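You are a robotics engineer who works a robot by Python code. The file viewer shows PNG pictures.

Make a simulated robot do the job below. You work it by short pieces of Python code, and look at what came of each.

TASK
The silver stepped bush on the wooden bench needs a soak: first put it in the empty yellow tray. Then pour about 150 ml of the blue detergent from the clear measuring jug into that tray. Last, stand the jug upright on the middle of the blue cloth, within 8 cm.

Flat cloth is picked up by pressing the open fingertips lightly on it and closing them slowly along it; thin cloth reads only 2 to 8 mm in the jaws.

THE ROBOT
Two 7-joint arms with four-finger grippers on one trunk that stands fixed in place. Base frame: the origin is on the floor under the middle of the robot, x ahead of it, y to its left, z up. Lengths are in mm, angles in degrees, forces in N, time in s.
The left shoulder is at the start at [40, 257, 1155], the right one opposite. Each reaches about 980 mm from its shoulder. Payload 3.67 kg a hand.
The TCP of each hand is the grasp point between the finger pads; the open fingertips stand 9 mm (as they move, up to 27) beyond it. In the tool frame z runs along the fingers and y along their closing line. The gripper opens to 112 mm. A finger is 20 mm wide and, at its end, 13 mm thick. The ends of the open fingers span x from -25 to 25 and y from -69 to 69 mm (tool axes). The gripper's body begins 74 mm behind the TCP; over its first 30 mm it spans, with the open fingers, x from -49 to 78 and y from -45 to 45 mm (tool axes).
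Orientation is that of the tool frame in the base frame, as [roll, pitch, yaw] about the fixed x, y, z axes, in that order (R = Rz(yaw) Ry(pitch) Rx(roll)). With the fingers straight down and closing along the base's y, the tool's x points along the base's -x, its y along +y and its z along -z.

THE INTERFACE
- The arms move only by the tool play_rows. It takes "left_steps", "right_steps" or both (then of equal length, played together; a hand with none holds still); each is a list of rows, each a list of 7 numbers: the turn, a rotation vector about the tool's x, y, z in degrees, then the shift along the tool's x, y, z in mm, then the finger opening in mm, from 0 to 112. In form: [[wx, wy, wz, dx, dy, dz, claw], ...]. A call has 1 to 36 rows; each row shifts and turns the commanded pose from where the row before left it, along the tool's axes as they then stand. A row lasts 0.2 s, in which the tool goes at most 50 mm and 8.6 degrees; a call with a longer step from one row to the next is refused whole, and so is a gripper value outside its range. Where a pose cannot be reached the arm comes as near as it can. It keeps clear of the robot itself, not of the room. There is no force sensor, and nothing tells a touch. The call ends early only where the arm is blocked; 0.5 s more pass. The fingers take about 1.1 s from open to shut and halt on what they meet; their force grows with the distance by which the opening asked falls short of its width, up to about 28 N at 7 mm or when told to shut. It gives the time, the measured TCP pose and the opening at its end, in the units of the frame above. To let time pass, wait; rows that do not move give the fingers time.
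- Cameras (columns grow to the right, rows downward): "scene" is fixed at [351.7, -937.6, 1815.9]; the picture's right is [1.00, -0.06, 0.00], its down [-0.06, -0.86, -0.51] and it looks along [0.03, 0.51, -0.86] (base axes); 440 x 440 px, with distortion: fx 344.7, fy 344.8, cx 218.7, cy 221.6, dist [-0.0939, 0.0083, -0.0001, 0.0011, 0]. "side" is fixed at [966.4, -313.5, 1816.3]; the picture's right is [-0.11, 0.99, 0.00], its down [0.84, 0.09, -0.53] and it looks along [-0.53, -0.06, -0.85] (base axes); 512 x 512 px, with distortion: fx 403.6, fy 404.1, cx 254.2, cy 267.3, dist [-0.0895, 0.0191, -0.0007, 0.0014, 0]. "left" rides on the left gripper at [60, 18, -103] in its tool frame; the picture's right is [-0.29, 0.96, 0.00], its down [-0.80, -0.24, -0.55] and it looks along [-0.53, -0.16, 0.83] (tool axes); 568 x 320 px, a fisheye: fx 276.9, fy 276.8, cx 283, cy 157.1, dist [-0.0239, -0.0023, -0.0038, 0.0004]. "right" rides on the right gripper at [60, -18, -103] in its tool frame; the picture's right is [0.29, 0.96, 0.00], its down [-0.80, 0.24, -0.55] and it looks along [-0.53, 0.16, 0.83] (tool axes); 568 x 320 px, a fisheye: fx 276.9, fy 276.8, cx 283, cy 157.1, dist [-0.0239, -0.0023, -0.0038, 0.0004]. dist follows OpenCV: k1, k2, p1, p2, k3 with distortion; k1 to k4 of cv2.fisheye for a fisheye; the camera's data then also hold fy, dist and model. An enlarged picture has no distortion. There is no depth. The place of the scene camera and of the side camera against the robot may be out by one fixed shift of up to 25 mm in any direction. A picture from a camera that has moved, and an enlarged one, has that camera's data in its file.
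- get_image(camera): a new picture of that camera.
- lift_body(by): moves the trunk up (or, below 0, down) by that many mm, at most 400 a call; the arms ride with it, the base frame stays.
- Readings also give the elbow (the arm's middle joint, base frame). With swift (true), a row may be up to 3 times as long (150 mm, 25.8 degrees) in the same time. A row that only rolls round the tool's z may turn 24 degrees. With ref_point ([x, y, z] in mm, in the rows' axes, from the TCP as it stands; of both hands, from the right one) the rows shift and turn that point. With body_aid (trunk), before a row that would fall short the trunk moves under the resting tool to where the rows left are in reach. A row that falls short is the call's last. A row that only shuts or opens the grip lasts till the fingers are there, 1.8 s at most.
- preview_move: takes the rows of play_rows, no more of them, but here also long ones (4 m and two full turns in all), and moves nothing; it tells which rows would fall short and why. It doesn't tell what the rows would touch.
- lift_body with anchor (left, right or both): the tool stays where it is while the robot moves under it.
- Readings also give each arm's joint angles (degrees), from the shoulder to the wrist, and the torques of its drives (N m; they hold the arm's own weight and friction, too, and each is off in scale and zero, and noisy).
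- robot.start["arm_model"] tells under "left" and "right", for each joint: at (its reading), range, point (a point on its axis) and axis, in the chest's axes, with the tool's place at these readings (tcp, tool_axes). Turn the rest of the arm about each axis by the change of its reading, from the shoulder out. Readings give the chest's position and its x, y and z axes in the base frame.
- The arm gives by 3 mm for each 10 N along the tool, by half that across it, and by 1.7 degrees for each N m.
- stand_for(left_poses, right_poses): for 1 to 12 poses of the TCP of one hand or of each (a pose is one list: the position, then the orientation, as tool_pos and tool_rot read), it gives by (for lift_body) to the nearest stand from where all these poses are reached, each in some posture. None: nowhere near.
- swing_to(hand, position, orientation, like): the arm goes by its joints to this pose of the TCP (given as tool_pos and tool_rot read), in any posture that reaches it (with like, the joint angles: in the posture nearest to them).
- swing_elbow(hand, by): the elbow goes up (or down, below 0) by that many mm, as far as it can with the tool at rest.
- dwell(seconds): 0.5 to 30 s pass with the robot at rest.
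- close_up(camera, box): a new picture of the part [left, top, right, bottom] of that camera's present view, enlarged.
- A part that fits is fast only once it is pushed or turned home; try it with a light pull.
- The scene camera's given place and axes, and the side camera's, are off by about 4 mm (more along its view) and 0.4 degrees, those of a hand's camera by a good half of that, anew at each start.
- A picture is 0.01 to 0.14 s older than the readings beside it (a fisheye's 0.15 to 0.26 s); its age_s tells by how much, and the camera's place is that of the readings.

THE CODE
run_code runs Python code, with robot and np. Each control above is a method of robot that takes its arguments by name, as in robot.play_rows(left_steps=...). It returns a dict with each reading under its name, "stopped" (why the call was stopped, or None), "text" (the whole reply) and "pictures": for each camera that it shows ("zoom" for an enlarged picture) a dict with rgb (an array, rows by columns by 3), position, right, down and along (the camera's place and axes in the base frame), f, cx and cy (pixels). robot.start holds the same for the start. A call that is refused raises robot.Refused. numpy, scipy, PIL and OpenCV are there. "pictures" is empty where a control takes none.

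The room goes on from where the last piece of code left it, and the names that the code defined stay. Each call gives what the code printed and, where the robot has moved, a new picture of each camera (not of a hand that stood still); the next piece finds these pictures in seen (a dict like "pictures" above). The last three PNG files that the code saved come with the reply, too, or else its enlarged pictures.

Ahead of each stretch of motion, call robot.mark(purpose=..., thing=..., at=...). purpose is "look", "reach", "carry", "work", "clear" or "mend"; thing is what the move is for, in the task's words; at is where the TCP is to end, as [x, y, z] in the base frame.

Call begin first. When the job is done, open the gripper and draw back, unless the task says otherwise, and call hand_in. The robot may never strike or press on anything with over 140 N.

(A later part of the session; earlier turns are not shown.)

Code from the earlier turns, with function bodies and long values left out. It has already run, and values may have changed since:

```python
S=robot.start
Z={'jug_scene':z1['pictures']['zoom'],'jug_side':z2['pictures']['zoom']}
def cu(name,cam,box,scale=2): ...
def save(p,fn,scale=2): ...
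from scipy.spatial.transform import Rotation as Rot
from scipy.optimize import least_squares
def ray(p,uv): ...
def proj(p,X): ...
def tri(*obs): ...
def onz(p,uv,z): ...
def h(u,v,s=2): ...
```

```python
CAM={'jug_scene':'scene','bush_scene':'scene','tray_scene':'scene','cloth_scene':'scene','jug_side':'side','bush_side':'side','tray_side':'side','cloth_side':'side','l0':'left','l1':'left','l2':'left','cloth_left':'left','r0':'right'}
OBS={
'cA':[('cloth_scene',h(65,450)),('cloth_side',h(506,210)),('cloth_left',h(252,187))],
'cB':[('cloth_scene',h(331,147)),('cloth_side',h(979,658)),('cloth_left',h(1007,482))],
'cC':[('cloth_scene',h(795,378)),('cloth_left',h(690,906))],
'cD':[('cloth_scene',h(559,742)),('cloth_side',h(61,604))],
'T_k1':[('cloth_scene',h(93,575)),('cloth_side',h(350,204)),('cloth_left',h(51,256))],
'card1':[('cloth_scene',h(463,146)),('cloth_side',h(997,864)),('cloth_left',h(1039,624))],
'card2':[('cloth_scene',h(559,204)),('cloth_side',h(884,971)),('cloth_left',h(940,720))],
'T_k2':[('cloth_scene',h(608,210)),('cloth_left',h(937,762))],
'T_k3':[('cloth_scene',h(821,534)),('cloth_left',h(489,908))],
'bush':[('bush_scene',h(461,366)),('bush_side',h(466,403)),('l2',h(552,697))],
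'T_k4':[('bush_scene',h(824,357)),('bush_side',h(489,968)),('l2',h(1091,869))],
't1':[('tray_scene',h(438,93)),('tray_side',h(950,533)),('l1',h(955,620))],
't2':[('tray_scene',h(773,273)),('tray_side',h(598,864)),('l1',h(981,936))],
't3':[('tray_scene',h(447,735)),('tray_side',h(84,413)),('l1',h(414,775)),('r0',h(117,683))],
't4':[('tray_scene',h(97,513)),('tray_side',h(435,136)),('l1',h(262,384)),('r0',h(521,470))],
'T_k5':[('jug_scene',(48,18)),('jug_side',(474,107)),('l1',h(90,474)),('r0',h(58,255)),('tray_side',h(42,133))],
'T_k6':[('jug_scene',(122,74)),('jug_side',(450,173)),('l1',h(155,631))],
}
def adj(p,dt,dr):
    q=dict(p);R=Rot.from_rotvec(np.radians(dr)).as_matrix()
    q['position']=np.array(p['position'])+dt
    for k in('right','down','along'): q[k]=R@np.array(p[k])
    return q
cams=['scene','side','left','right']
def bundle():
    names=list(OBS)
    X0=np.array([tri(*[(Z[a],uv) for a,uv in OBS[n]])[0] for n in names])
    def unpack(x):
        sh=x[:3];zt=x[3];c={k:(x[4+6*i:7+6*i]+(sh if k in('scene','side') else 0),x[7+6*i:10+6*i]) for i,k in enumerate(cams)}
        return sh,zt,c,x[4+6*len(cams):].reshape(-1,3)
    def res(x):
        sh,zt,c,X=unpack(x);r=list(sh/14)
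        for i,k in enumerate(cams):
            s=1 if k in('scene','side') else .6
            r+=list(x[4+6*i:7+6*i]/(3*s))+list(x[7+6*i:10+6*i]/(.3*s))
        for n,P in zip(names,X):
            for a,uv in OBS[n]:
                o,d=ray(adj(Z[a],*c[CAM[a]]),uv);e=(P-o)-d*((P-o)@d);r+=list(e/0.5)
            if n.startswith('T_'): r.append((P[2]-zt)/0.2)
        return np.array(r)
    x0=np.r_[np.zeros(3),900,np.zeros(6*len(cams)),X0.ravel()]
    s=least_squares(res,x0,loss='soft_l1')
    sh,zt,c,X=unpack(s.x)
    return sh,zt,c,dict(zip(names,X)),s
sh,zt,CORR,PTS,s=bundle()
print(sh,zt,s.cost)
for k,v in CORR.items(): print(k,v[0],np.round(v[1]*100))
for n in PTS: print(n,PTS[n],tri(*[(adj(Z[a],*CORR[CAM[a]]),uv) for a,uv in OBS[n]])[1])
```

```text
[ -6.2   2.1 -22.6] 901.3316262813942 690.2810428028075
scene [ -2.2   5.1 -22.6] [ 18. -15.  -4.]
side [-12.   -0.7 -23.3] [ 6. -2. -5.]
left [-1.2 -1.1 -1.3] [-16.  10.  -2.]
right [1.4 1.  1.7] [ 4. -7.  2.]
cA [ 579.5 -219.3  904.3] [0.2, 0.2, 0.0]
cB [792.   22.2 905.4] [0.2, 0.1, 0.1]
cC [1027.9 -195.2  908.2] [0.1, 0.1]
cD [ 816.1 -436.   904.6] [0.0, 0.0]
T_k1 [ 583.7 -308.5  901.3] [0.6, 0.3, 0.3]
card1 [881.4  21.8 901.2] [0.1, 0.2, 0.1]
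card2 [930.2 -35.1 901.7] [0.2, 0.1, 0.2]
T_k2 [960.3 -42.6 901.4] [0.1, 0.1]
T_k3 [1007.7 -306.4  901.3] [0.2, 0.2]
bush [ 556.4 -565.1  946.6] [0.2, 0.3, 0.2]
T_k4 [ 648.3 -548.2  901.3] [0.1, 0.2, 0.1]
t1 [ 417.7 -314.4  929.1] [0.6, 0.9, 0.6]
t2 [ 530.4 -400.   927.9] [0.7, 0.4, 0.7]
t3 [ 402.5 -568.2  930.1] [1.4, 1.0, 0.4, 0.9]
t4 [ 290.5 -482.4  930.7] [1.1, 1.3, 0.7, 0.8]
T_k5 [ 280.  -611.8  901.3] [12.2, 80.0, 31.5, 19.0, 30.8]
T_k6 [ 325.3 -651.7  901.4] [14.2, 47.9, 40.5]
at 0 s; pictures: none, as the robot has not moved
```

```python
for n in ('T_k5','T_k6'):
    for a,uv in OBS[n]: print(n,a,onz(adj(Z[a],*CORR[CAM[a]]),uv,901))
k5=OBS.pop('T_k5');k6=OBS.pop('T_k6')
sh,zt,CORR,PTS,s=bundle()
print(sh,zt,s.cost)
for k,v in CORR.items(): print(k,v[0],np.round(v[1]*100))
for n in PTS: print(n,PTS[n],tri(*[(adj(Z[a],*CORR[CAM[a]]),uv) for a,uv in OBS[n]])[1])
```

```text
T_k5 jug_scene [ 280.2 -611.7  901. ]
T_k5 jug_side [ 175.7 -716.6  901. ]
T_k5 l1 [ 280.1 -612.1  901. ]
T_k5 r0 [ 279.4 -611.6  901. ]
T_k5 tray_side [ 281.7 -611.   901. ]
T_k6 jug_scene [ 325.6 -651.   901. ]
T_k6 jug_side [ 228.2 -717.8  901. ]
T_k6 l1 [ 325.4 -651.9  901. ]
[ -1.8   1.8 -19.4] 898.5102324893123 15.579361264336665
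scene [ -1.2   0.8 -19.3] [ 15. -18.  -3.]
side [ -2.5   2.9 -19.9] [-17.  21.   3.]
left [-0.2  0.2 -0.8] [-13.   7.   3.]
right [ 0.2 -0.2  1.1] [  4.  -2. -18.]
cA [ 582.1 -219.3  901.6] [0.4, 0.4, 0.2]
cB [796.3  24.1 902.2] [0.2, 0.1, 0.1]
cC [1033.8 -194.8  905.5] [0.1, 0.1]
cD [ 820.9 -437.2  901.5] [0.1, 0.1]
T_k1 [ 586.3 -309.1  898.5] [0.5, 0.3, 0.3]
card1 [886.4  23.8 898.1] [0.1, 0.2, 0.2]
card2 [935.5 -33.6 898.7] [0.2, 0.0, 0.2]
T_k2 [965.7 -41.1 898.5] [0.0, 0.0]
T_k3 [1013.6 -306.8  898.5] [0.2, 0.2]
bush [ 559.  -567.6  944.4] [0.1, 0.0, 0.1]
T_k4 [ 651.6 -550.6  898.5] [0.1, 0.2, 0.1]
t1 [ 419.1 -315.2  926.6] [1.0, 1.2, 0.6]
t2 [ 532.7 -401.3  925.5] [0.8, 0.5, 0.8]
t3 [ 403.6 -571.   927.6] [0.9, 0.2, 0.4, 0.6]
t4 [ 291.  -484.6  928.3] [0.7, 0.4, 0.3, 0.6]
at 0 s; pictures: none, as the robot has not moved
```

```python
OBS['T_k5']=[o for o in k5 if o[0]!='jug_side'];OBS['T_k6']=[o for o in k6 if o[0]!='jug_side']
sh,zt,CORR,PTS,s=bundle();print(sh,zt,s.cost)
for n in PTS: print(n,PTS[n])
cu('j_scene','scene',[187,296,263,372]); cu('j_side','side',[63,185,148,270]); cu('j_left','left',[0,90,60,180])
CAM.update(j_scene='scene',j_side='side',j_left='left')
def C(n): return adj(Z[n],*CORR[CAM[n]])
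save(Z['j_scene'],'a.png',2.5);save(Z['j_side'],'b.png',2);save(Z['j_left'],'c.png',2)
```

```text
[ -2.5   0.9 -18.8] 898.021593248905 17.55573995006767
cA [ 581.8 -219.   901.2]
cB [796.4  24.4 901.8]
cC [1034.1 -194.9  905. ]
cD [ 820.6 -437.4  901.2]
T_k1 [ 586.  -308.9  898. ]
card1 [886.6  24.  897.7]
card2 [935.8 -33.4 898.2]
T_k2 [966. -41. 898.]
T_k3 [1013.6 -307.   898. ]
bush [ 558.4 -567.6  943.9]
T_k4 [ 651.2 -550.7  898. ]
t1 [ 418.7 -314.8  926.3]
t2 [ 532.3 -401.1  925.1]
t3 [ 403.1 -570.7  927.4]
t4 [ 290.5 -484.2  928.1]
T_k5 [ 280.  -614.4  898. ]
T_k6 [ 326. -654.  898.]
at 0 s; pictures: a.png, b.png, c.png
```

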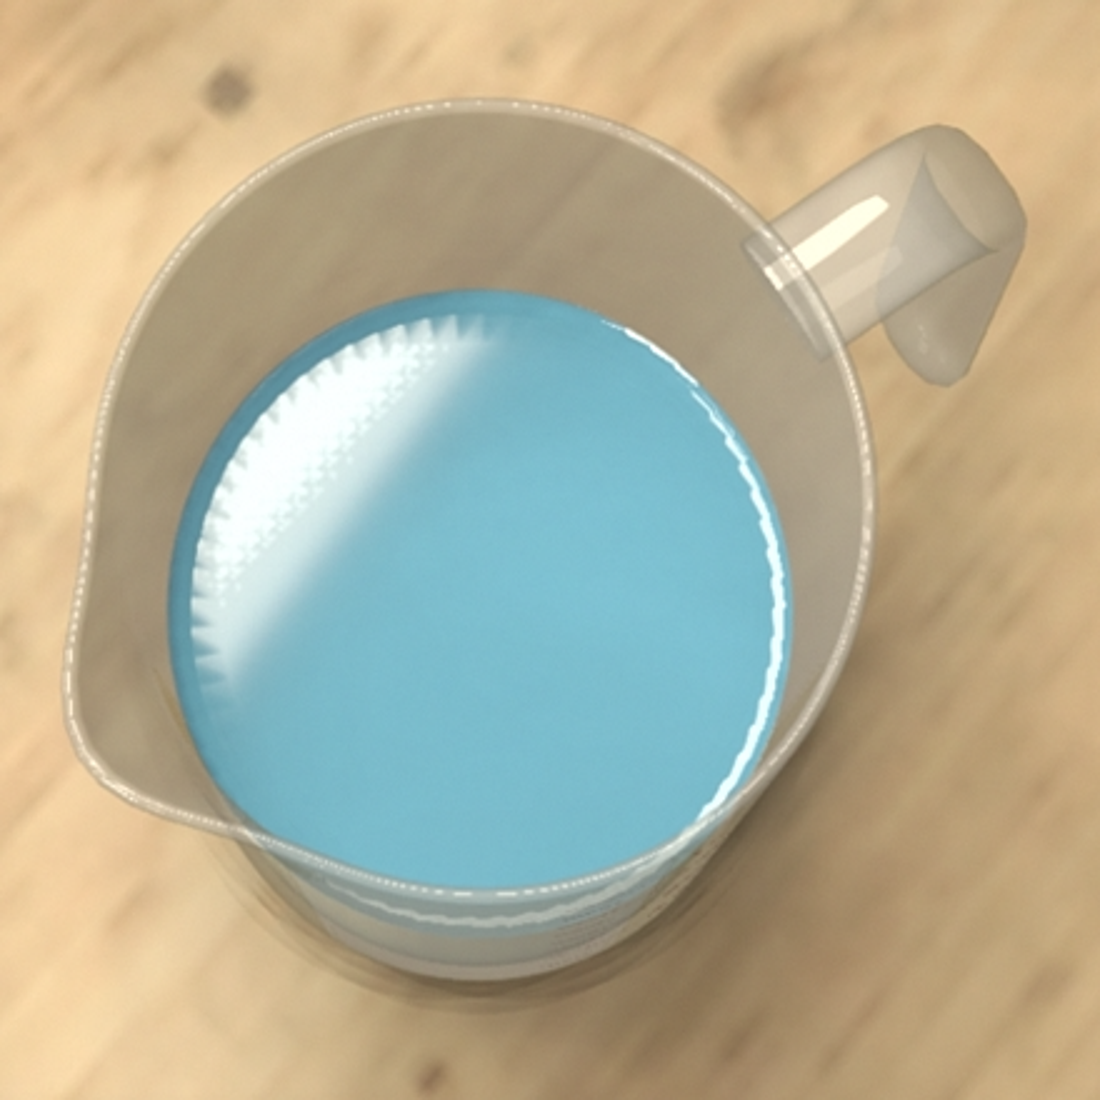

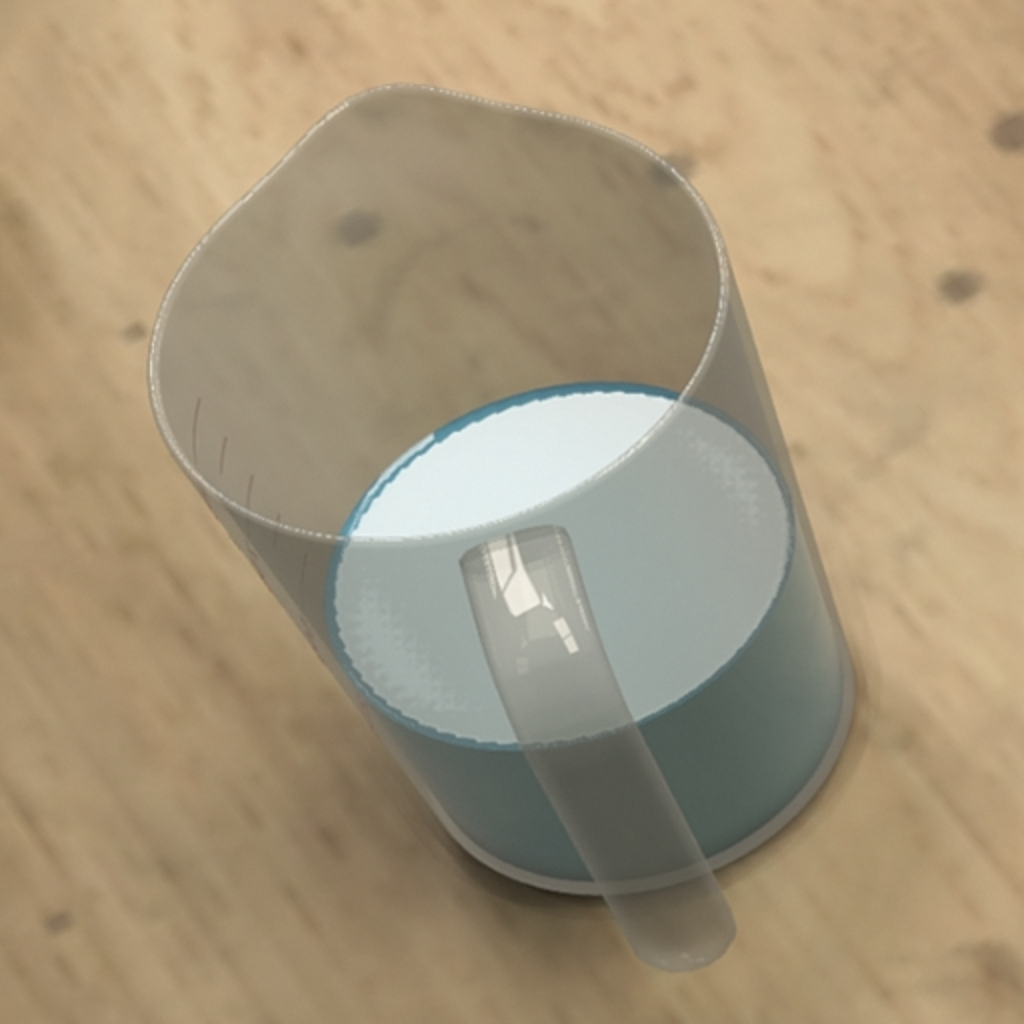

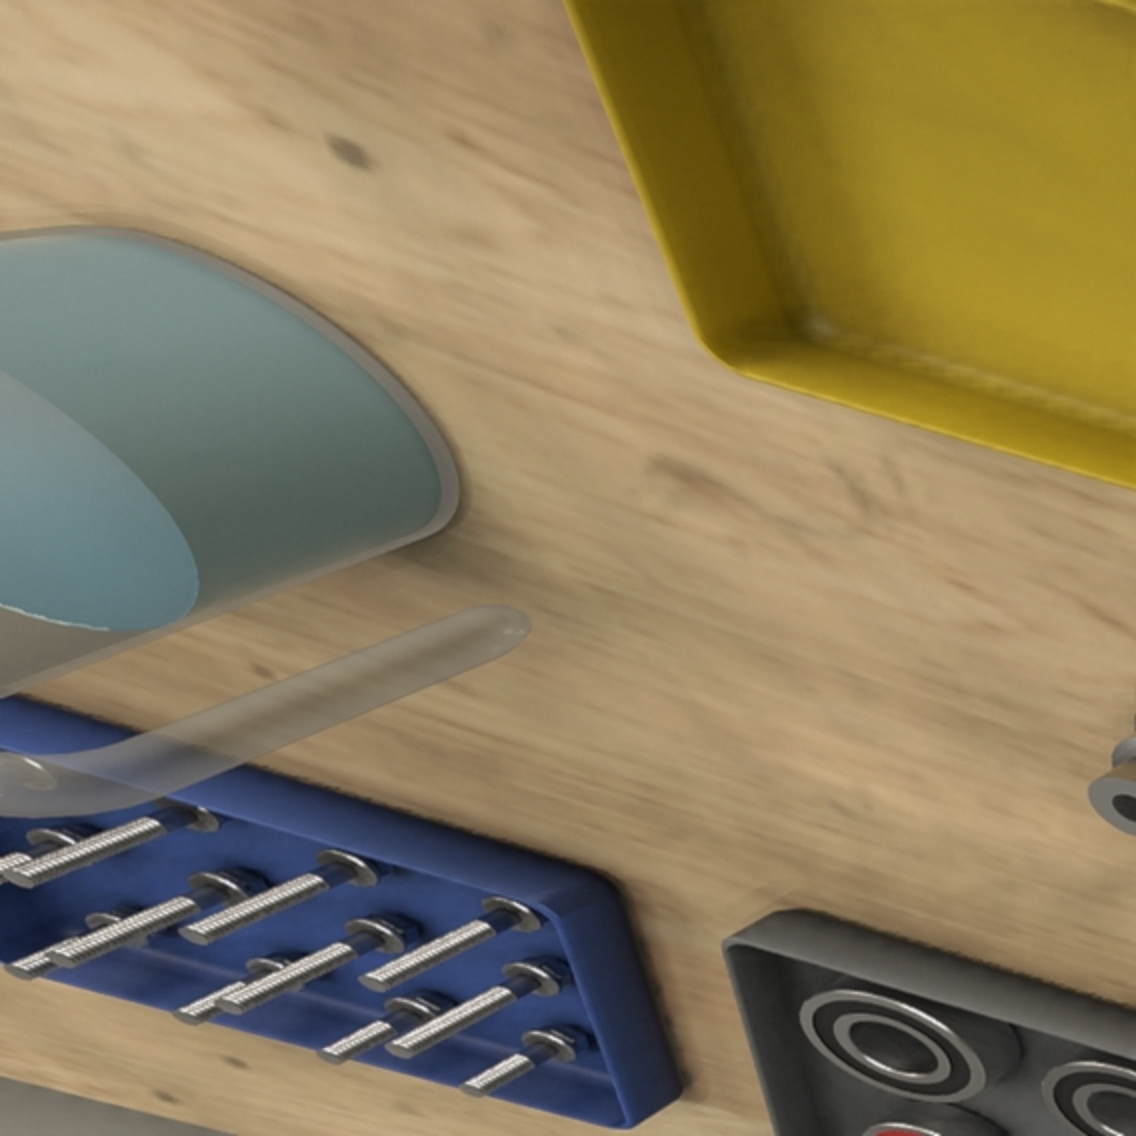

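```python
def fitcirc(obs,x0,fixz=None):
    def res(x):
        z=x[2] if fixz is None else fixz
        return np.array([np.linalg.norm(onz(p,uv,z)[:2]-x[:2])-x[3] for p,uv in obs]+[0 if fixz is None else x[2]-fixz])
    s=least_squares(res,x0);return s.x,np.round(s.fun,1)
js,jd,jl=C('j_scene'),C('j_side'),C('j_left')
rim=[(js,h(*q,2.5)) for q in [(480,104),(300,153),(180,252),(660,152),(800,275),(870,480),(835,670),(660,851),(490,893)]]+[(jd,h(*q)) for q in [(153,370),(190,470),(340,539),(480,528),(620,462),(700,370),(724,270),(680,178),(180,280)]]
print('rim',fitcirc(rim,[380,-760,1060,60]))
liq=[(js,h(*q,2.5)) for q in [(480,289),(300,351),(168,610),(200,470),(680,366),(793,610),(490,937),(210,780)]]+[(jd,h(*q)) for q in [(590,381),(440,427),(327,600),(400,724),(500,751),(680,705),(795,520),(740,428)]]+[(jl,h(*q)) for q in [(199,580),(100,446),(130,630),(0,372)]]
print('liq',fitcirc(liq,[380,-760,980,55]))
base=[(js,h(*q,2.5)) for q in [(490,980),(380,961),(600,955)]]+[(jd,h(*q)) for q in [(590,895),(480,860),(760,846),(855,690),(830,772)]]+[(jl,h(*q)) for q in [(459,485),(400,380),(250,270),(130,230)]]
print('base',fitcirc(base,[380,-760,898,55]))
print('base',fitcirc(base,[380,-760,898,55],898.5))
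print('spout',tri((js,h(88,765,2.5)),(jd,h(385,88))))
print('handle root',tri((js,h(783,297,2.5)),(jd,h(515,540))))
print('handle end',tri((js,h(925,360,2.5)),(jd,h(690,955)),(jl,h(520,627))))
print('handle end',tri((jd,h(690,955)),(jl,h(520,627))))
```

```text
rim (array([ 366.1, -763.6, 1043.5,   59. ]), array([-0. , -0.4, -0. , -0.4,  0.1,  0.4,  0.6,  0.1, -0.2, -0.1, -0.1, -0.4, -0.3,  0.2,  0.1,  0.4,  0.3, -0.2,  0. ]))
liq (array([ 366.4, -764. ,  960.6,   52.3]), array([ 0.1, -0.4,  0. , -0. , -0.2,  0.1,  0.2,  0.5,  0.4,  0.2, -1. ,  0. ,  0.3,  0.7,  0.6, -0.6,  0.8, -0.8, -0.6, -0.4,  0. ]))
base (array([ 366.1, -764.2,  898.2,   50.2]), array([ 0. , -0.2,  0.7, -0.3, -0.2,  0.1,  0.5, -0. , -0.3,  0.2,  0.4, -0.8,  0. ]))
base (array([ 366.1, -764.1,  898.5,   50.4]), array([ 0.1, -0.1,  0.7, -0.3, -0.3,  0. ,  0.3, -0.2, -0.2,  0.4,  0.5, -0.8,  0. ]))
spout (array([ 303.3, -798.8, 1041.9]), [2.2, 2.2])
handle root (array([ 415.2, -735.4, 1034.3]), [0.8, 0.8])
handle end (array([ 448.9, -719.8,  928.5]), [1.0, 1.6, 1.0])
handle end (array([ 449.3, -717.8,  930.1]), [0.8, 0.8])
at 0 s; pictures: none, as the robot has not moved
```

```python
from PIL import ImageDraw
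bs,bd,bl=C('bush_scene'),C('bush_side'),C('l2')
def f3(sc,sd,l,x0):
    return fitcirc([(bs,h(*q)) for q in sc]+[(bd,h(*q)) for q in sd]+[(bl,h(*q)) for q in l],x0)
print('top',f3([(398,366),(461,310),(524,368),(461,424)],[(397,410),(470,342),(537,398),(462,466)],[(481,675),(590,747),(623,718),(520,647)],[558,-567,944,12]))
print('mid',f3([(360,398),(450,477),(535,410)],[(385,460),(480,530),(582,435)],[(519,612),(570,585),(717,690),(665,725)],[558,-567,930,18]))
print('low',f3([(314,430),(435,541),(553,440)],[(364,495),(490,606),(635,470)],[(555,555),(615,512),(820,660),(760,706)],[558,-567,910,25]))
print('bottom',f3([(435,562),(340,518)],[(495,630),(620,565)],[(675,485),(861,625),(800,535)],[558,-567,900,25]))
# handle: back-project on the jug's mid plane
JC=np.array([366.2,-764.0,898.2]);ha=np.radians(29.3)
er=np.array([np.cos(ha),np.sin(ha),0]);et=np.array([-np.sin(ha),np.cos(ha),0])
def onplane(p,uv,P0,n):
    o,d=ray(p,uv);return o+d*((P0-o)@n)/(d@n)
def rz(X): return np.array([(X-JC)@er,(X-JC)@et,X[2]])
for q in [(480,606),(300,672),(130,737),(50,756),(0,752),(0,815),(100,812),(300,738),(500,657),(531,625)]:
    print(q,rz(onplane(jl,h(*q),JC,et)))
l0=C('l0')
for q in [(65,1035),(62,1052),(130,1060),(130,1078),(310,1003),(316,1015),(200,1045),(205,1060)]:
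    print('l0',q,rz(onplane(l0,h(*q),JC,et)))
for q in [(461,565),(567,528),(525,745),(637,720),(640,955),(735,925)]:
    print('side',q,rz(onplane(jd,h(*q),JC+er*(58 if q[1]<600 else 95),er)))
for q in [(770,220),(850,343),(925,127),(1026,225)]:
    print('scene',q,rz(onz(js,h(*q,2.5),1033)))
```

```text
top (array([ 558.5, -567.6,  943.9,   13.1]), array([ 0.2, -0.1,  0.2,  0.3, -0.3, -0.1,  0.2, -0.1, -0. , -0.1, -0.1, -0.3,  0. ]))
mid (array([ 558.5, -567.3,  928. ,   18.7]), array([ 0.3,  0.2, -0. , -0.1,  0. ,  0.2,  0.1, -0.6,  0.1, -0.2,  0. ]))
low (array([ 558.4, -567.4,  909.9,   26. ]), array([ 0.2,  0.1, -0.2,  0. ,  0. ,  0.1, -0. , -0.3,  0. ,  0. ,  0. ]))
bottom (array([ 558.5, -567.6,  897.8,   25.7]), array([ 0.2, -0.2, -0.2, -0. ,  0.1,  0.2, -0.1,  0. ]))
(480, 606) [ 85.6   0.  929.4]
(300, 672) [ 86.4  -0.  971.6]
(130, 737) [  87.7   -0.  1006.6]
(50, 756) [  85.4   -0.  1018.9]
(0, 752) [  80.2   -0.  1022.6]
(0, 815) [  95.3   -0.  1036.6]
(100, 812) [ 103.6    0.  1027. ]
(300, 738) [104.    0.  988.8]
(500, 657) [102.6  -0.  941.7]
(531, 625) [ 96.6  -0.  927.7]
l0 (65, 1035) [  50.9    0.  1028.9]
l0 (62, 1052) [  62.   -0. 1040.]
l0 (130, 1060) [  82.9   -0.  1028.1]
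l0 (130, 1078) [  95.3   -0.  1039.4]
l0 (310, 1003) [ 87.5  -0.  926. ]
l0 (316, 1015) [ 99.5  -0.  933.9]
l0 (200, 1045) [ 89.8  -0.  998.4]
l0 (205, 1060) [ 102.2   -0.  1007.4]
side (461, 565) [  58.   -10.  1033.7]
side (567, 528) [  58.    12.4 1034.8]
side (525, 745) [  95.    -9.7 1017.2]
side (637, 720) [  95.    12.5 1013.8]
side (640, 955) [ 95.   -9.7 937.1]
side (735, 925) [ 95.   11.3 936.5]
scene (770, 220) [  62.5   11.6 1033. ]
scene (850, 343) [  61.9  -11.2 1033. ]
scene (925, 127) [  92.1   10.4 1033. ]
scene (1026, 225) [  96.3  -11.2 1033. ]
at 0 s; pictures: none, as the robot has not moved
```

```python
cu('g_side','side',[140,10,240,110]);cu('g_scene','scene',[0,175,100,275]);cu('gl_side','side',[402,150,512,260])
CAM.update(g_side='side',g_scene='scene',gl_side='side')
save(Z['g_side'],'a.png',2);save(Z['g_scene'],'b.png',2.3);save(Z['gl_side'],'c.png',2)
AM=S['arm_model']
def FK(q,hand='right',chest=None,full=False):
    m=AM[hand];T=np.eye(4);pts=[]
    for i in range(7):
        a=np.array(m['axis'][i]);a/=np.linalg.norm(a);p=np.array(m['point'][i])
        pts.append(T[:3,:3]@p+T[:3,3])
        R=Rot.from_rotvec(a*np.radians(q[i]-m['at'][i])).as_matrix()
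        Ti=np.eye(4);Ti[:3,:3]=R;Ti[:3,3]=p-R@p;T=T@Ti
    cp,ca=chest if chest is not None else (np.array(S['chest position']),np.array(S['chest axes']).T)
    P=ca@(T[:3,:3]@np.array(m['tcp'])+T[:3,3])+cp
    R=ca@T[:3,:3]@np.array(m['tool_axes']).T
    if full: return P,R,[ca@p+cp for p in pts]
    return P,R
print(FK(S['right_joint angles'],full=True))
print(FK(S['left_joint angles'],'left')[0])
r=robot.preview_move(right_steps=[[0,0,0,-500,0,100,60]]);print(r['text']);print(r.keys())
```

```text
(array([  43.5, -577.8, 1160.3]), array([[-1.,  0.,  0.],
       [ 0.,  1., -0.],
       [-0., -0., -1.]]), [array([  39.9, -181.5, 1154.4]), array([  40. , -257. , 1154.4]), array([ 116.8, -249.6, 1226.3]), array([ 287.6, -261.3, 1405.9]), array([ 218.5, -373.3, 1415. ]), array([  42.7, -577.7, 1381.8]), array([  42.8, -577.7, 1326.8])])
[ 502.8   -6.8 1237.8]
every row is in reach
dict_keys(['stopped', 'text', 'every row is in reach', 'pictures'])
at 0 s; pictures: scene, side, a.png, b.png, c.png
```

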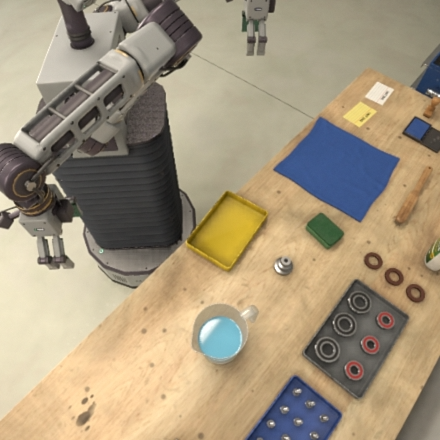

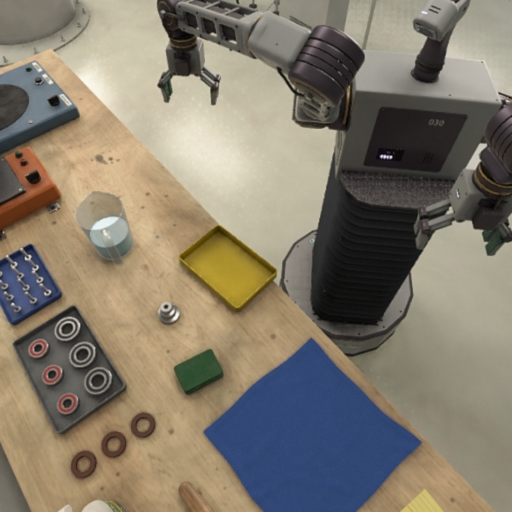

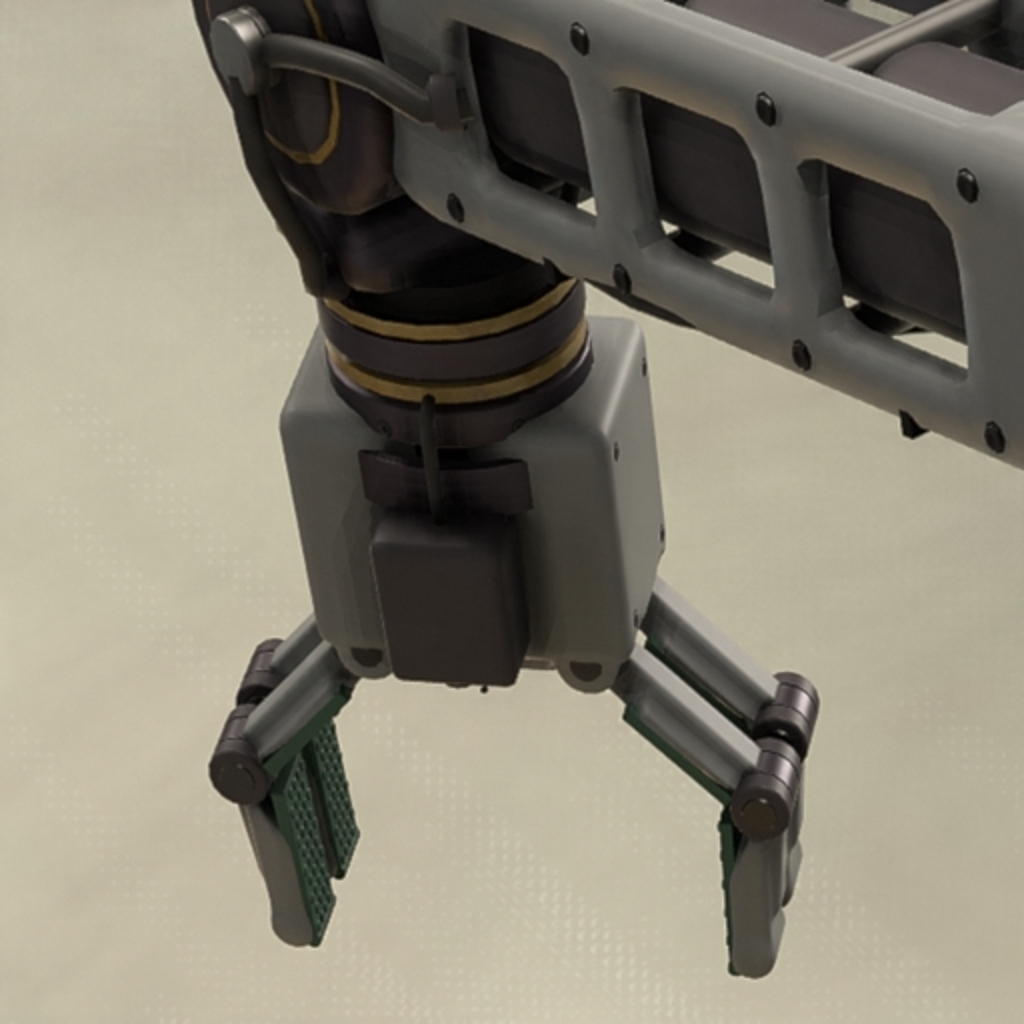

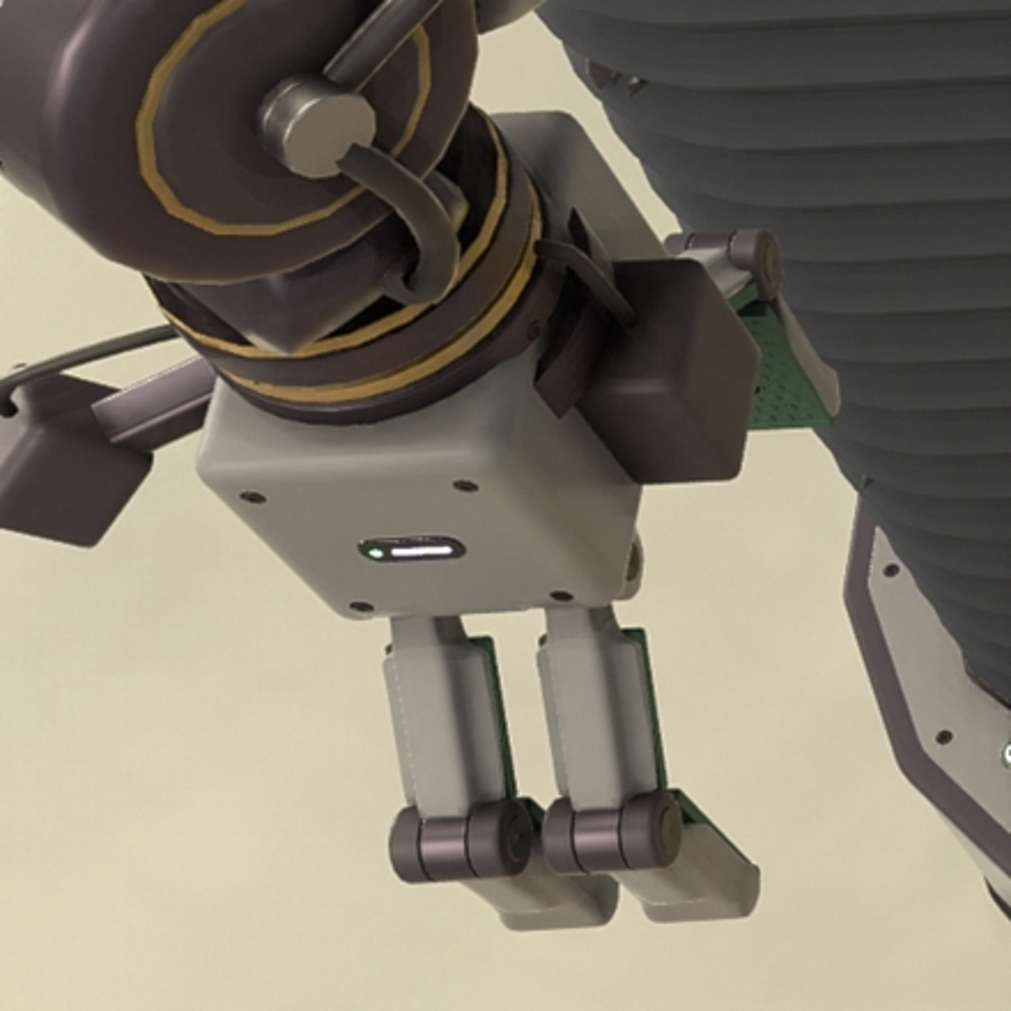

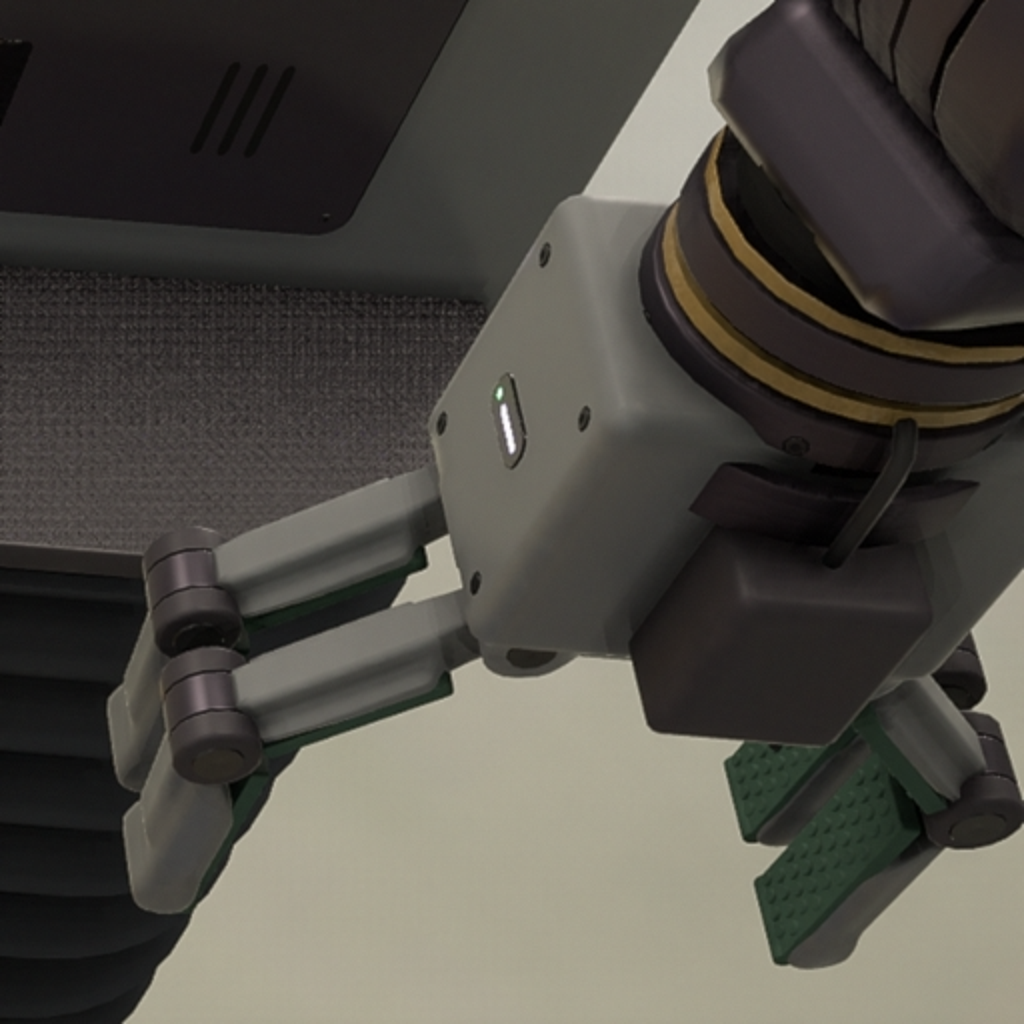

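```python
def pose(r,hand='right'):
    return np.array(r[hand+'_tool_pos'],float),Rot.from_euler('xyz',r[hand+'_tool_rot'],degrees=True).as_matrix()
P0,R0=pose(S)
gs,gc=C('g_side'),C('g_scene')
X,e=tri((gs,h(238,775)),(gc,h(668,832,2.3)));print('knuckle-',R0.T@(X-P0),e)
X,e=tri((gs,h(760,815)),(gc,h(770,268,2.3)));print('knuckle+',R0.T@(X-P0),e)
X,e=tri((gs,h(367,657)),(gc,h(633,560,2.3)));print('pivot-',R0.T@(X-P0),e)
for n,q,xx in [('kn+',(760,815),-27),('kn-',(238,775),-27),('piv+',(587,670),-29),('piv-',(367,657),-29),('pad tip+',(731,972),-25),('pad top+',(721,820),-25),('pad tip-',(318,944),-25),('tip out',(772,965),-25),('kn out',(790,810),-27)]:
    print(n,R0.T@(onplane(gs,h(*q),P0+R0[:,0]*xx,R0[:,0])-P0))
PL,RL=pose(S,'left');gl=C('gl_side')
for n,q,xx in [('kn',(215,763),-27),('kn',(980,828),-27),('piv',(530,660),-29),('padtip',(780,962),-25)]:
    print(n,RL.T@(onplane(gl,h(*q),PL+RL[:,0]*xx,RL[:,0])-PL))
```

```text
knuckle- [-22.8 -70.8 -40.1] [0.7, 0.7]
knuckle+ [-22.4  68.3 -38.4] [0.2, 0.2]
pivot- [-23.7 -28.9 -76.9] [0.2, 0.2]
kn+ [-27.   69.5 -41.7]
kn- [-27.  -68.6 -43.6]
piv+ [-29.   29.1 -80.2]
piv- [-29.  -27.3 -80. ]
pad tip+ [-25.   56.9   7.2]
pad top+ [-25.   58.5 -38.2]
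pad tip- [-25.  -57.3   7.1]
tip out [-25.   68.4   4.2]
kn out [-27.   77.5 -43.7]
kn [-27.  -65.8 -37.9]
kn [-27.   74.4 -37.8]
piv [-29.  -24.8 -76.6]
padtip [-25.   62.7  11.8]
at 0 s; pictures: none, as the robot has not moved
```

```python
ez=np.array([0,0,1.])
def Rz(a): return Rot.from_euler('z',a,degrees=True).as_matrix()
def Rdown(yaw): return Rot.from_euler('xyz',[180,0,yaw],degrees=True).as_matrix()
# jug frame: x = spout direction, z = up
def Rjug(head,tilt): return Rz(head)@Rot.from_euler('y',tilt,degrees=True).as_matrix()
def grip_in_jug(alpha,camup,zg=985-898.2):
    hh=np.array([0,1.,0])   # jug +y = spout heading +90
    z=np.cos(np.radians(alpha))*hh-np.sin(np.radians(alpha))*ez
    y=np.array([1.,0,0])*(1 if camup else -1)
    R=np.stack([np.cross(y,z),y,z],1)
    return np.array([-95,0,zg])-4*z,R
LIP=np.array([72,0,144.])
def tool_from_jug(Pj,Rj,G): return Pj+Rj@G[0],Rj@G[1]
def tool_from_lip(Pl,Rj,G): return tool_from_jug(Pl-Rj@LIP,Rj,G)
lim=np.array(AM['right']['range']);mid=lim.mean(1);half=(lim[:,1]-lim[:,0])/2
def IK(P,R,q0,dz=0,wc=0.0):
    def res(q):
        p,r=FK(q);return np.r_[(p+[0,0,dz]-P),np.degrees(Rot.from_matrix(r@R.T).as_rotvec())*4,0.03*(q-q0),wc*((q-mid)/half)**5]
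    s=least_squares(res,np.clip(q0,lim[:,0]+1.01,lim[:,1]-1.01),bounds=(lim[:,0]+1,lim[:,1]-1));return s.x,np.linalg.norm(s.fun[:6])
def interp(A,B,n):
    rv=Rot.from_matrix(A[1].T@B[1]).as_rotvec()
    return [(A[0]+(B[0]-A[0])*t,A[1]@Rot.from_rotvec(rv*t).as_matrix()) for t in np.linspace(0,1,n+1)[1:]]
def follow(keys,q,dz=0,n=8,wc=0.3):
    for (na,A),(nb,B) in zip(keys[:-1],keys[1:]):
        worst=0
        for P,R in interp(A,B,n):
            q,e=IK(P,R,q,dz,wc);worst=max(worst,e)
        print(f'{nb:10s}',B[0],np.round(q),'err %.1f'%worst,'elbow',FK(q,full=True)[2][3]+[0,0,dz])
    return q
TC=np.mean([PTS[k] for k in('t1','t2','t3','t4')],0);tl=(PTS['t1']+PTS['t2']-PTS['t3']-PTS['t4'])[:2];ta=np.degrees(np.arctan2(tl[1],tl[0]))
tu=np.array([np.cos(np.radians(ta)),np.sin(np.radians(ta)),0]);tv=np.array([-tu[1],tu[0],0])
CC=np.mean([PTS[k] for k in('cA','cB','cC','cD')],0);print(TC,ta,CC)
BU=np.array([558.5,-567.5,898.])
def keys_for(alpha,camup,yb,yt,hp=225,hc=250):
    G=grip_in_jug(alpha,camup);BT=TC-55*tu
    lip=TC+20*tu;lip[2]=1015
    return [('start',(P0,R0)),('bush',(BU+[0,0,42.5],Rdown(yb))),('tray',(np.r_[BT[:2],944],Rdown(yt))),
     ('up',(np.r_[BT[:2],1040],Rdown(yt))),
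     ('jug',tool_from_jug(JC,Rjug(209.3,0),G)),('pre',tool_from_lip(lip+[0,0,100],Rjug(hp,0),G)),('pour',tool_from_lip(lip,Rjug(hp,60),G)),('back',tool_from_lip(lip+[0,0,100],Rjug(hp,0),G)),('cloth',tool_from_jug(CC,Rjug(hc,0),G))]
q0=np.array(S['right_joint angles'])
for camup,yb,yt in [(False,150,119),(True,240,299),(True,90,-10)]:
    print(camup,yb,yt);follow(keys_for(30,camup,yb,yt),q0)
```

```text
[ 411.1 -442.7  926.7] 52.79380014594268 [ 808.2 -206.7  902.3]
False 150 119
bush       [ 558.5 -567.5  940.5] [100. -13. 101.  83.  80.  83. 141.] err 0.0 elbow [ 385.6 -208.7 1207.2]
tray       [ 377.9 -486.5  944. ] [133. -22. 126. 125.  62.  57. 159.] err 0.0 elbow [ 299.5 -149.7 1368.2]
up         [ 377.9 -486.5 1040. ] [147. -22. 126. 122.  45.  62. 170.] err 0.0 elbow [ 236.9 -149.6 1426.9]
jug        [ 447.4 -714.5  987. ] [159.  25. 143. 120.  31. -37. 158.] err 0.0 elbow [ 175.5 -423.2 1434.8]
pre        [ 538.9 -306.2 1059.8] [158. -22. 146. 135. 125.  38.  84.] err 170.8 elbow [ 190.6 -142.1 1452.3]
pour       [ 513.6 -331.5 1132. ] [164. -22. 146. 143. 141.  59. 113.] err 159.1 elbow [ 155.5 -142.1 1467.5]
back       [ 538.9 -306.2 1059.8] [158. -22. 146. 135. 125.  38.  84.] err 170.8 elbow [ 190.6 -142.1 1452.3]
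cloth      [ 837.5 -116.3  991.1] [108. -22. 146.  46.  56.  24. 171.] err 191.6 elbow [ 364.2 -142.1 1233.2]
True 240 299
bush       [ 558.5 -567.5  940.5] [108. -11. 111.  83.  70.  75.  53.] err 0.0 elbow [ 377.1 -221.8 1252.8]
tray       [ 377.9 -486.5  944. ] [133. -22. 126. 125.  62.  57. -21.] err 0.0 elbow [ 299.6 -149.7 1368.1]
up         [ 377.9 -486.5 1040. ] [147. -22. 126. 122.  45.  62. -10.] err 0.0 elbow [ 237.1 -149.7 1426.8]
jug        [ 447.4 -714.5  987. ] [158.  23. 142. 120.  30. -36. -19.] err 0.0 elbow [ 184.1 -414.1 1435.8]
pre        [ 538.9 -306.2 1059.8] [158. -22. 146. 135. -55. -38.  84.] err 170.8 elbow [ 190.5 -142.1 1452.3]
pour       [ 513.6 -331.5 1132. ] [164. -22. 146. 143. -39. -59. 113.] err 159.0 elbow [ 155.4 -142.1 1467.6]
back       [ 538.9 -306.2 1059.8] [158. -22. 146. 135. -55. -38.  84.] err 170.8 elbow [ 190.4 -142.1 1452.3]
cloth      [ 837.5 -116.3  991.1] [ 108.  -22.  146.   46. -124.  -24.  171.] err 191.5 elbow [ 364.2 -142.1 1233.3]
True 90 -10
bush       [ 558.5 -567.5  940.5] [106. -15. 107.  99.  90.  74. 171.] err 87.9 elbow [ 377.2 -196.5 1239.1]
tray       [ 377.9 -486.5  944. ] [169.  20. 146. 126. 163. -34. 166.] err 122.3 elbow [ 127.9 -396.7 1466.4]
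up         [ 377.9 -486.5 1040. ] [169.  13. 146. 118. 163. -48. 166.] err 72.4 elbow [ 131.  -351.1 1482.2]
jug        [ 447.4 -714.5  987. ] [169.  39. 130. 120. 163.  41. 171.] err 93.9 elbow [ 109.6 -497.  1403.7]
pre        [ 538.9 -306.2 1059.8] [169.  39. 146. 143. 149.  59. 171.] err 226.4 elbow [ 116.3 -492.3 1406.2]
pour       [ 513.6 -331.5 1132. ] [169.  98. 146. 143. 119.  82. 171.] err 219.3 elbow [  53.9 -602.8 1085.3]
back       [ 538.9 -306.2 1059.8] [169.  39. 146. 143. 149.  59. 171.] err 226.4 elbow [ 116.3 -492.3 1406.2]
cloth      [ 837.5 -116.3  991.1] [169. 146. 146. 131. 123.  51.  79.] err 369.4 elbow [   8.8 -438.5  853.3]
at 0 s; pictures: none, as the robot has not moved
```

```python
SH=np.array([40,-257,1154.4])
def swivel(q):
    _,_,p=FK(q,full=True);s,e,w=p[1],p[3],p[5]
    a=(w-s)/np.linalg.norm(w-s);u=ez-a*(a@ez);u/=np.linalg.norm(u);v=np.cross(a,u)
    return np.degrees(np.arctan2((e-s)@v,(e-s)@u))
print('start swivel',swivel(q0))
_,_,pp=FK(q0,full=True);print(np.linalg.norm(pp[3]-pp[1]),np.linalg.norm(pp[5]-pp[3]))
# analytic-like fast FK
ax=[np.array(a)/np.linalg.norm(a) for a in AM['right']['axis']];pt=[np.array(p) for p in AM['right']['point']]
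def rod(a,t):
    K=np.array([[0,-a[2],a[1]],[a[2],0,-a[0]],[-a[1],a[0],0]]);return np.eye(3)+np.sin(t)*K+(1-np.cos(t))*K@K
cp0=np.array(S['chest position']);ca0=np.array(S['chest axes']).T
def FKJ(q):
    R=ca0.copy();t=cp0.copy();A=[];Pp=[]
    for i in range(7):
        A.append(R@ax[i]);Pp.append(R@pt[i]+t)
        Ri=rod(ax[i],np.radians(q[i]-AM['right']['at'][i]));t=R@(pt[i]-Ri@pt[i])+t;R=R@Ri
    P=R@np.array(AM['right']['tcp'])+t;Rt=R@np.array(AM['right']['tool_axes']).T
    A=np.array(A);Pp=np.array(Pp)
    J=np.vstack([np.cross(A,P-Pp).T,A.T*200])
    return P,Rt,J,Pp
def ikfree(P,R,q,dz=0,it=60):
    q=q.copy()
    for _ in range(it):
        p,r,J,_p=FKJ(q);e=np.r_[P-p-[0,0,dz],Rot.from_matrix(R@r.T).as_rotvec()*200]
        if np.linalg.norm(e)<.05: break
        d=np.degrees(J.T@np.linalg.solve(J@J.T+25*np.eye(6),e));q+=d*min(1,25/np.abs(d).max())
    return (q+180)%360-180,np.linalg.norm(e)
rng=np.random.default_rng(0)
def scan(P,R,dz,n=150):
    out=[]
    for _ in range(n):
        q,e=ikfree(P,R,mid+half*rng.uniform(-1,1,7),dz)
        if e<.1 and np.all(np.abs(q-mid)<half-3): out.append((swivel(q),q))
    return sorted(out,key=lambda x:x[0])
for dz in (0,120):
  print('dz',dz)
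  for n,(P,R) in keys_for(30,True,240,299)[1:]:
    if n in('up','back'):continue
    o=scan(P,R,dz,120)
    print(n,len(o))
    for sw,q in o[::max(1,len(o)//5)]+o[-1:]: print('    %.0f'%sw,np.round(q),FKJ(q)[3][3]+[0,0,dz])
```

```text
start swivel -50.869819168450675
352.96210133805266 400.82455762483255
dz 0
bush 56
    -122 [ 68.  -8.  62.  83. 116. 110.  55.] [ 372.7 -234.3 1039. ]
    -54 [ 115.   -7.  120.   83. -120.  -69. -124.] [ 365.1 -241.  1291. ]
    64 [-41. 115.  26.  83. -69.  75. 125.] [ 168.8 -569.5 1256.1]
    80 [-62. 107.  57.  83.  98. -84. -53.] [ 159.7 -586.3 1197.2]
    99 [ 69.  74. -63.  83. -96.  96. 128.] [ 159.9 -587.6 1124.3]
    124 [  39.   60.  -17.   83.   63. -111.  -57.] [ 179.6 -557.1 1031.8]
    124 [  39.   60.  -17.   83.   63. -111.  -57.] [ 179.6 -557.1 1031.8]
tray 33
    -30 [146. -11. 136. 125.  45.  45.  -9.] [ 253.9 -213.8 1431.8]
    72 [ 33. 111. -40. 125. -78.  76.  81.] [   2.6 -592.2 1258.4]
    80 [ 51. 106. -54. 125.  97. -83. -97.] [  -2.8 -602.3 1213.6]
    91 [ 90. 102. -89. 125.  91. -91. -97.] [  -4.1 -607.2 1154.8]
    96 [ 112.  103. -108.  125.  -92.   96.   83.] [  -2.6 -606.3 1126.3]
    108 [ -34.   71.   44.  125.   81. -105.  -98.] [   6.1 -596.5 1064. ]
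    113 [ 155.  113. -143.  125.   78. -110.  -99.] [  12.7 -588.2 1035.5]
jug 55
    -169 [ 19.   4.  45. 120. 160.  76.   4.] [ 177.1 -303.9  832.6]
    2 [157.  22. 142. 120.  29. -35. -17.] [ 189.6 -408.2 1436.1]
    65 [ 35. 113. -55. 120.  31. -64. -76.] [ -11.3 -590.5 1258.2]
    86 [  89.  108.  -98.  120. -155.   72.   88.] [ -40.2 -600.7 1151. ]
    112 [ -38.   60.   44.  120.   15.  -79. -112.] [ -38.1 -572.3 1016.4]
    177 [  10.   14.   41.  120.  -14.  -80. -165.] [ 124.1 -360.2  827.5]
pre 17
    -168 [ 18. -16.  -9. 131. 124.  94.  18.] [ 172.1 -154.8  843.5]
    57 [-41. 135.  42. 131.  57. -94. -57.] [ 230.5 -492.3 1335.9]
    61 [-45. 132.  46. 131.  55. -96. -59.] [ 233.8 -502.6 1317.8]
    64 [-48. 130.  50. 131.  53. -99. -60.] [ 236.3 -510.5 1302. ]
    71 [ 124.   54. -122.  131. -131.  103.  116.] [ 240.9 -523.8 1268.4]
    81 [ 107.   58. -105.  131. -139.  109.  109.] [ 246.9 -537.8 1208.5]
    84 [ 103.   58. -101.  131. -140.  111.  108.] [ 247.8 -539.2 1196.6]
pour 0
cloth 32
    -179 [ 46. -14. -12.  70. 144.  68.  36.] [ 306.7 -163.   943.2]
    73 [  97.   17. -109.   70. -141.   67.   92.] [ 383.6 -331.3 1185.8]
    100 [  80.   19.  -82.   70. -159.   74.   79.] [ 378.6 -338.9 1098. ]
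    124 [  65.   14.  -58.   70.    4.  -77. -114.] [ 363.7 -312.5 1025.1]
    147 [  55.    4.  -39.   70.  -12.  -76. -127.] [ 343.1 -264.   973.7]
    178 [  47.  -12.  -14.   70.  -34.  -69. -143.] [ 310.4 -174.1  943.4]
    178 [  47.  -12.  -14.   70.  -34.  -69. -143.] [ 310.4 -173.9  943.3]
dz 120
bush 67
    -137 [ 51.  -5.  56.  81. 135. 107.  63.] [ 326.4 -254.4 1068.2]
    -103 [ 73. -13.  84.  81. 107.  90.  53.] [ 375.3 -211.2 1174.5]
    -42 [ 111.    1.  134.   81. -125.  -54. -121.] [ 375.  -286.8 1381.4]
    71 [ 104.   71. -124.   81.   98.  -70.  -53.] [ 179.4 -580.8 1291.5]
    105 [ 39.  67. -38.  81.  72. -90. -55.] [ 157.8 -572.9 1169.9]
    140 [  25.   44.    0.   81. -139.  108.  113.] [ 177.  -500.6 1058.9]
    147 [  25.   39.    5.   81.   35. -111.  -70.] [ 184.9 -482.1 1044.5]
tray 33
    -41 [125. -11. 137. 122.  72.  42. -27.] [ 339.1 -213.8 1456.7]
    56 [ -0. 114. -29. 122.  97. -53. -96.] [  68.3 -585.6 1400. ]
    74 [ 43. 101. -63. 122.  86. -69. -95.] [  25.  -607.7 1311.8]
    85 [ 100.  101. -115.  122.   80.  -78.  -96.] [   6.5 -607.8 1254.9]
    96 [ -48.   73.   38.  122. -106.   86.   82.] [  -5.5 -598.7 1198.8]
    115 [ -26.   58.   25.  122. -117.  101.   76.] [ -11.1 -562.9 1105.8]
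    129 [ -17.   46.   24.  122.   53. -111. -110.] [  -1.8 -518.6 1041.1]
jug 39
    -180 [   4.    4.   43.  115.  -18.  -62. -162.] [  87.3 -300.7  927.4]
    -138 [ 34. -18.  67. 115. -23. -50. 160.] [ 243.2 -175.1  997.7]
    29 [ -24.  126.  -29.  115. -158.   54.  146.] [ 144.5 -550.8 1439.8]
    73 [ 70. 101. -98. 115.  14. -65. -72.] [   3.2 -607.9 1282.9]
    93 [ 126.  112. -143.  115.    8.  -68.  -89.] [ -34.6 -591.  1187.9]
    170 [  -2.   10.   39.  115.  -15.  -64. -154.] [  54.  -339.1  931.5]
    177 [   2.    6.   41.  115.  -17.  -63. -159.] [  75.3 -314.   927.9]
pre 40
    -180 [  4.  -1. -13. 128. 132.  90.  39.] [  94.  -242.5  925.9]
    58 [ 122.   42. -141.  128.   44.  -93.  -45.] [ 285.5 -477.1 1400.5]
    79 [  99.   54. -116.  128.   31. -104.  -59.] [ 267.4 -526.  1296.5]
    94 [  74.   58.  -90.  128.   19. -110.  -71.] [ 247.  -536.9 1216. ]
    140 [  18.   34.  -31.  128.  -21. -109. -113.] [ 161.1 -438.9  997.3]
    179 [  4.   0. -14. 128. 133.  91.  40.] [  96. -251.  926.]
pour 0
cloth 34
    -167 [  39.  -19.   -4.   63.  -47.  -54. -140.] [ 272.1 -139.7 1035.8]
    87 [  79.   16.  -98.   63. -158.   65.   93.] [ 379.9 -321.3 1204.7]
    127 [  57.   11.  -59.   63.   -4.  -68. -108.] [ 342.6 -299.  1097.8]
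    138 [  52.    8.  -49.   63.  -12.  -67. -114.] [ 328.9 -278.7 1072.9]
    154 [  46.    1.  -36.   63.  -22.  -65. -122.] [ 311.  -245.5 1048.7]
    172 [ 41.  -8. -21.  63. 146.  61.  49.] [ 291.2 -199.1 1033.4]
    179 [ 40. -12. -15.  63. 141.  58.  46.] [ 283.9 -178.6 1031.7]
at 0 s; pictures: none, as the robot has not moved
```

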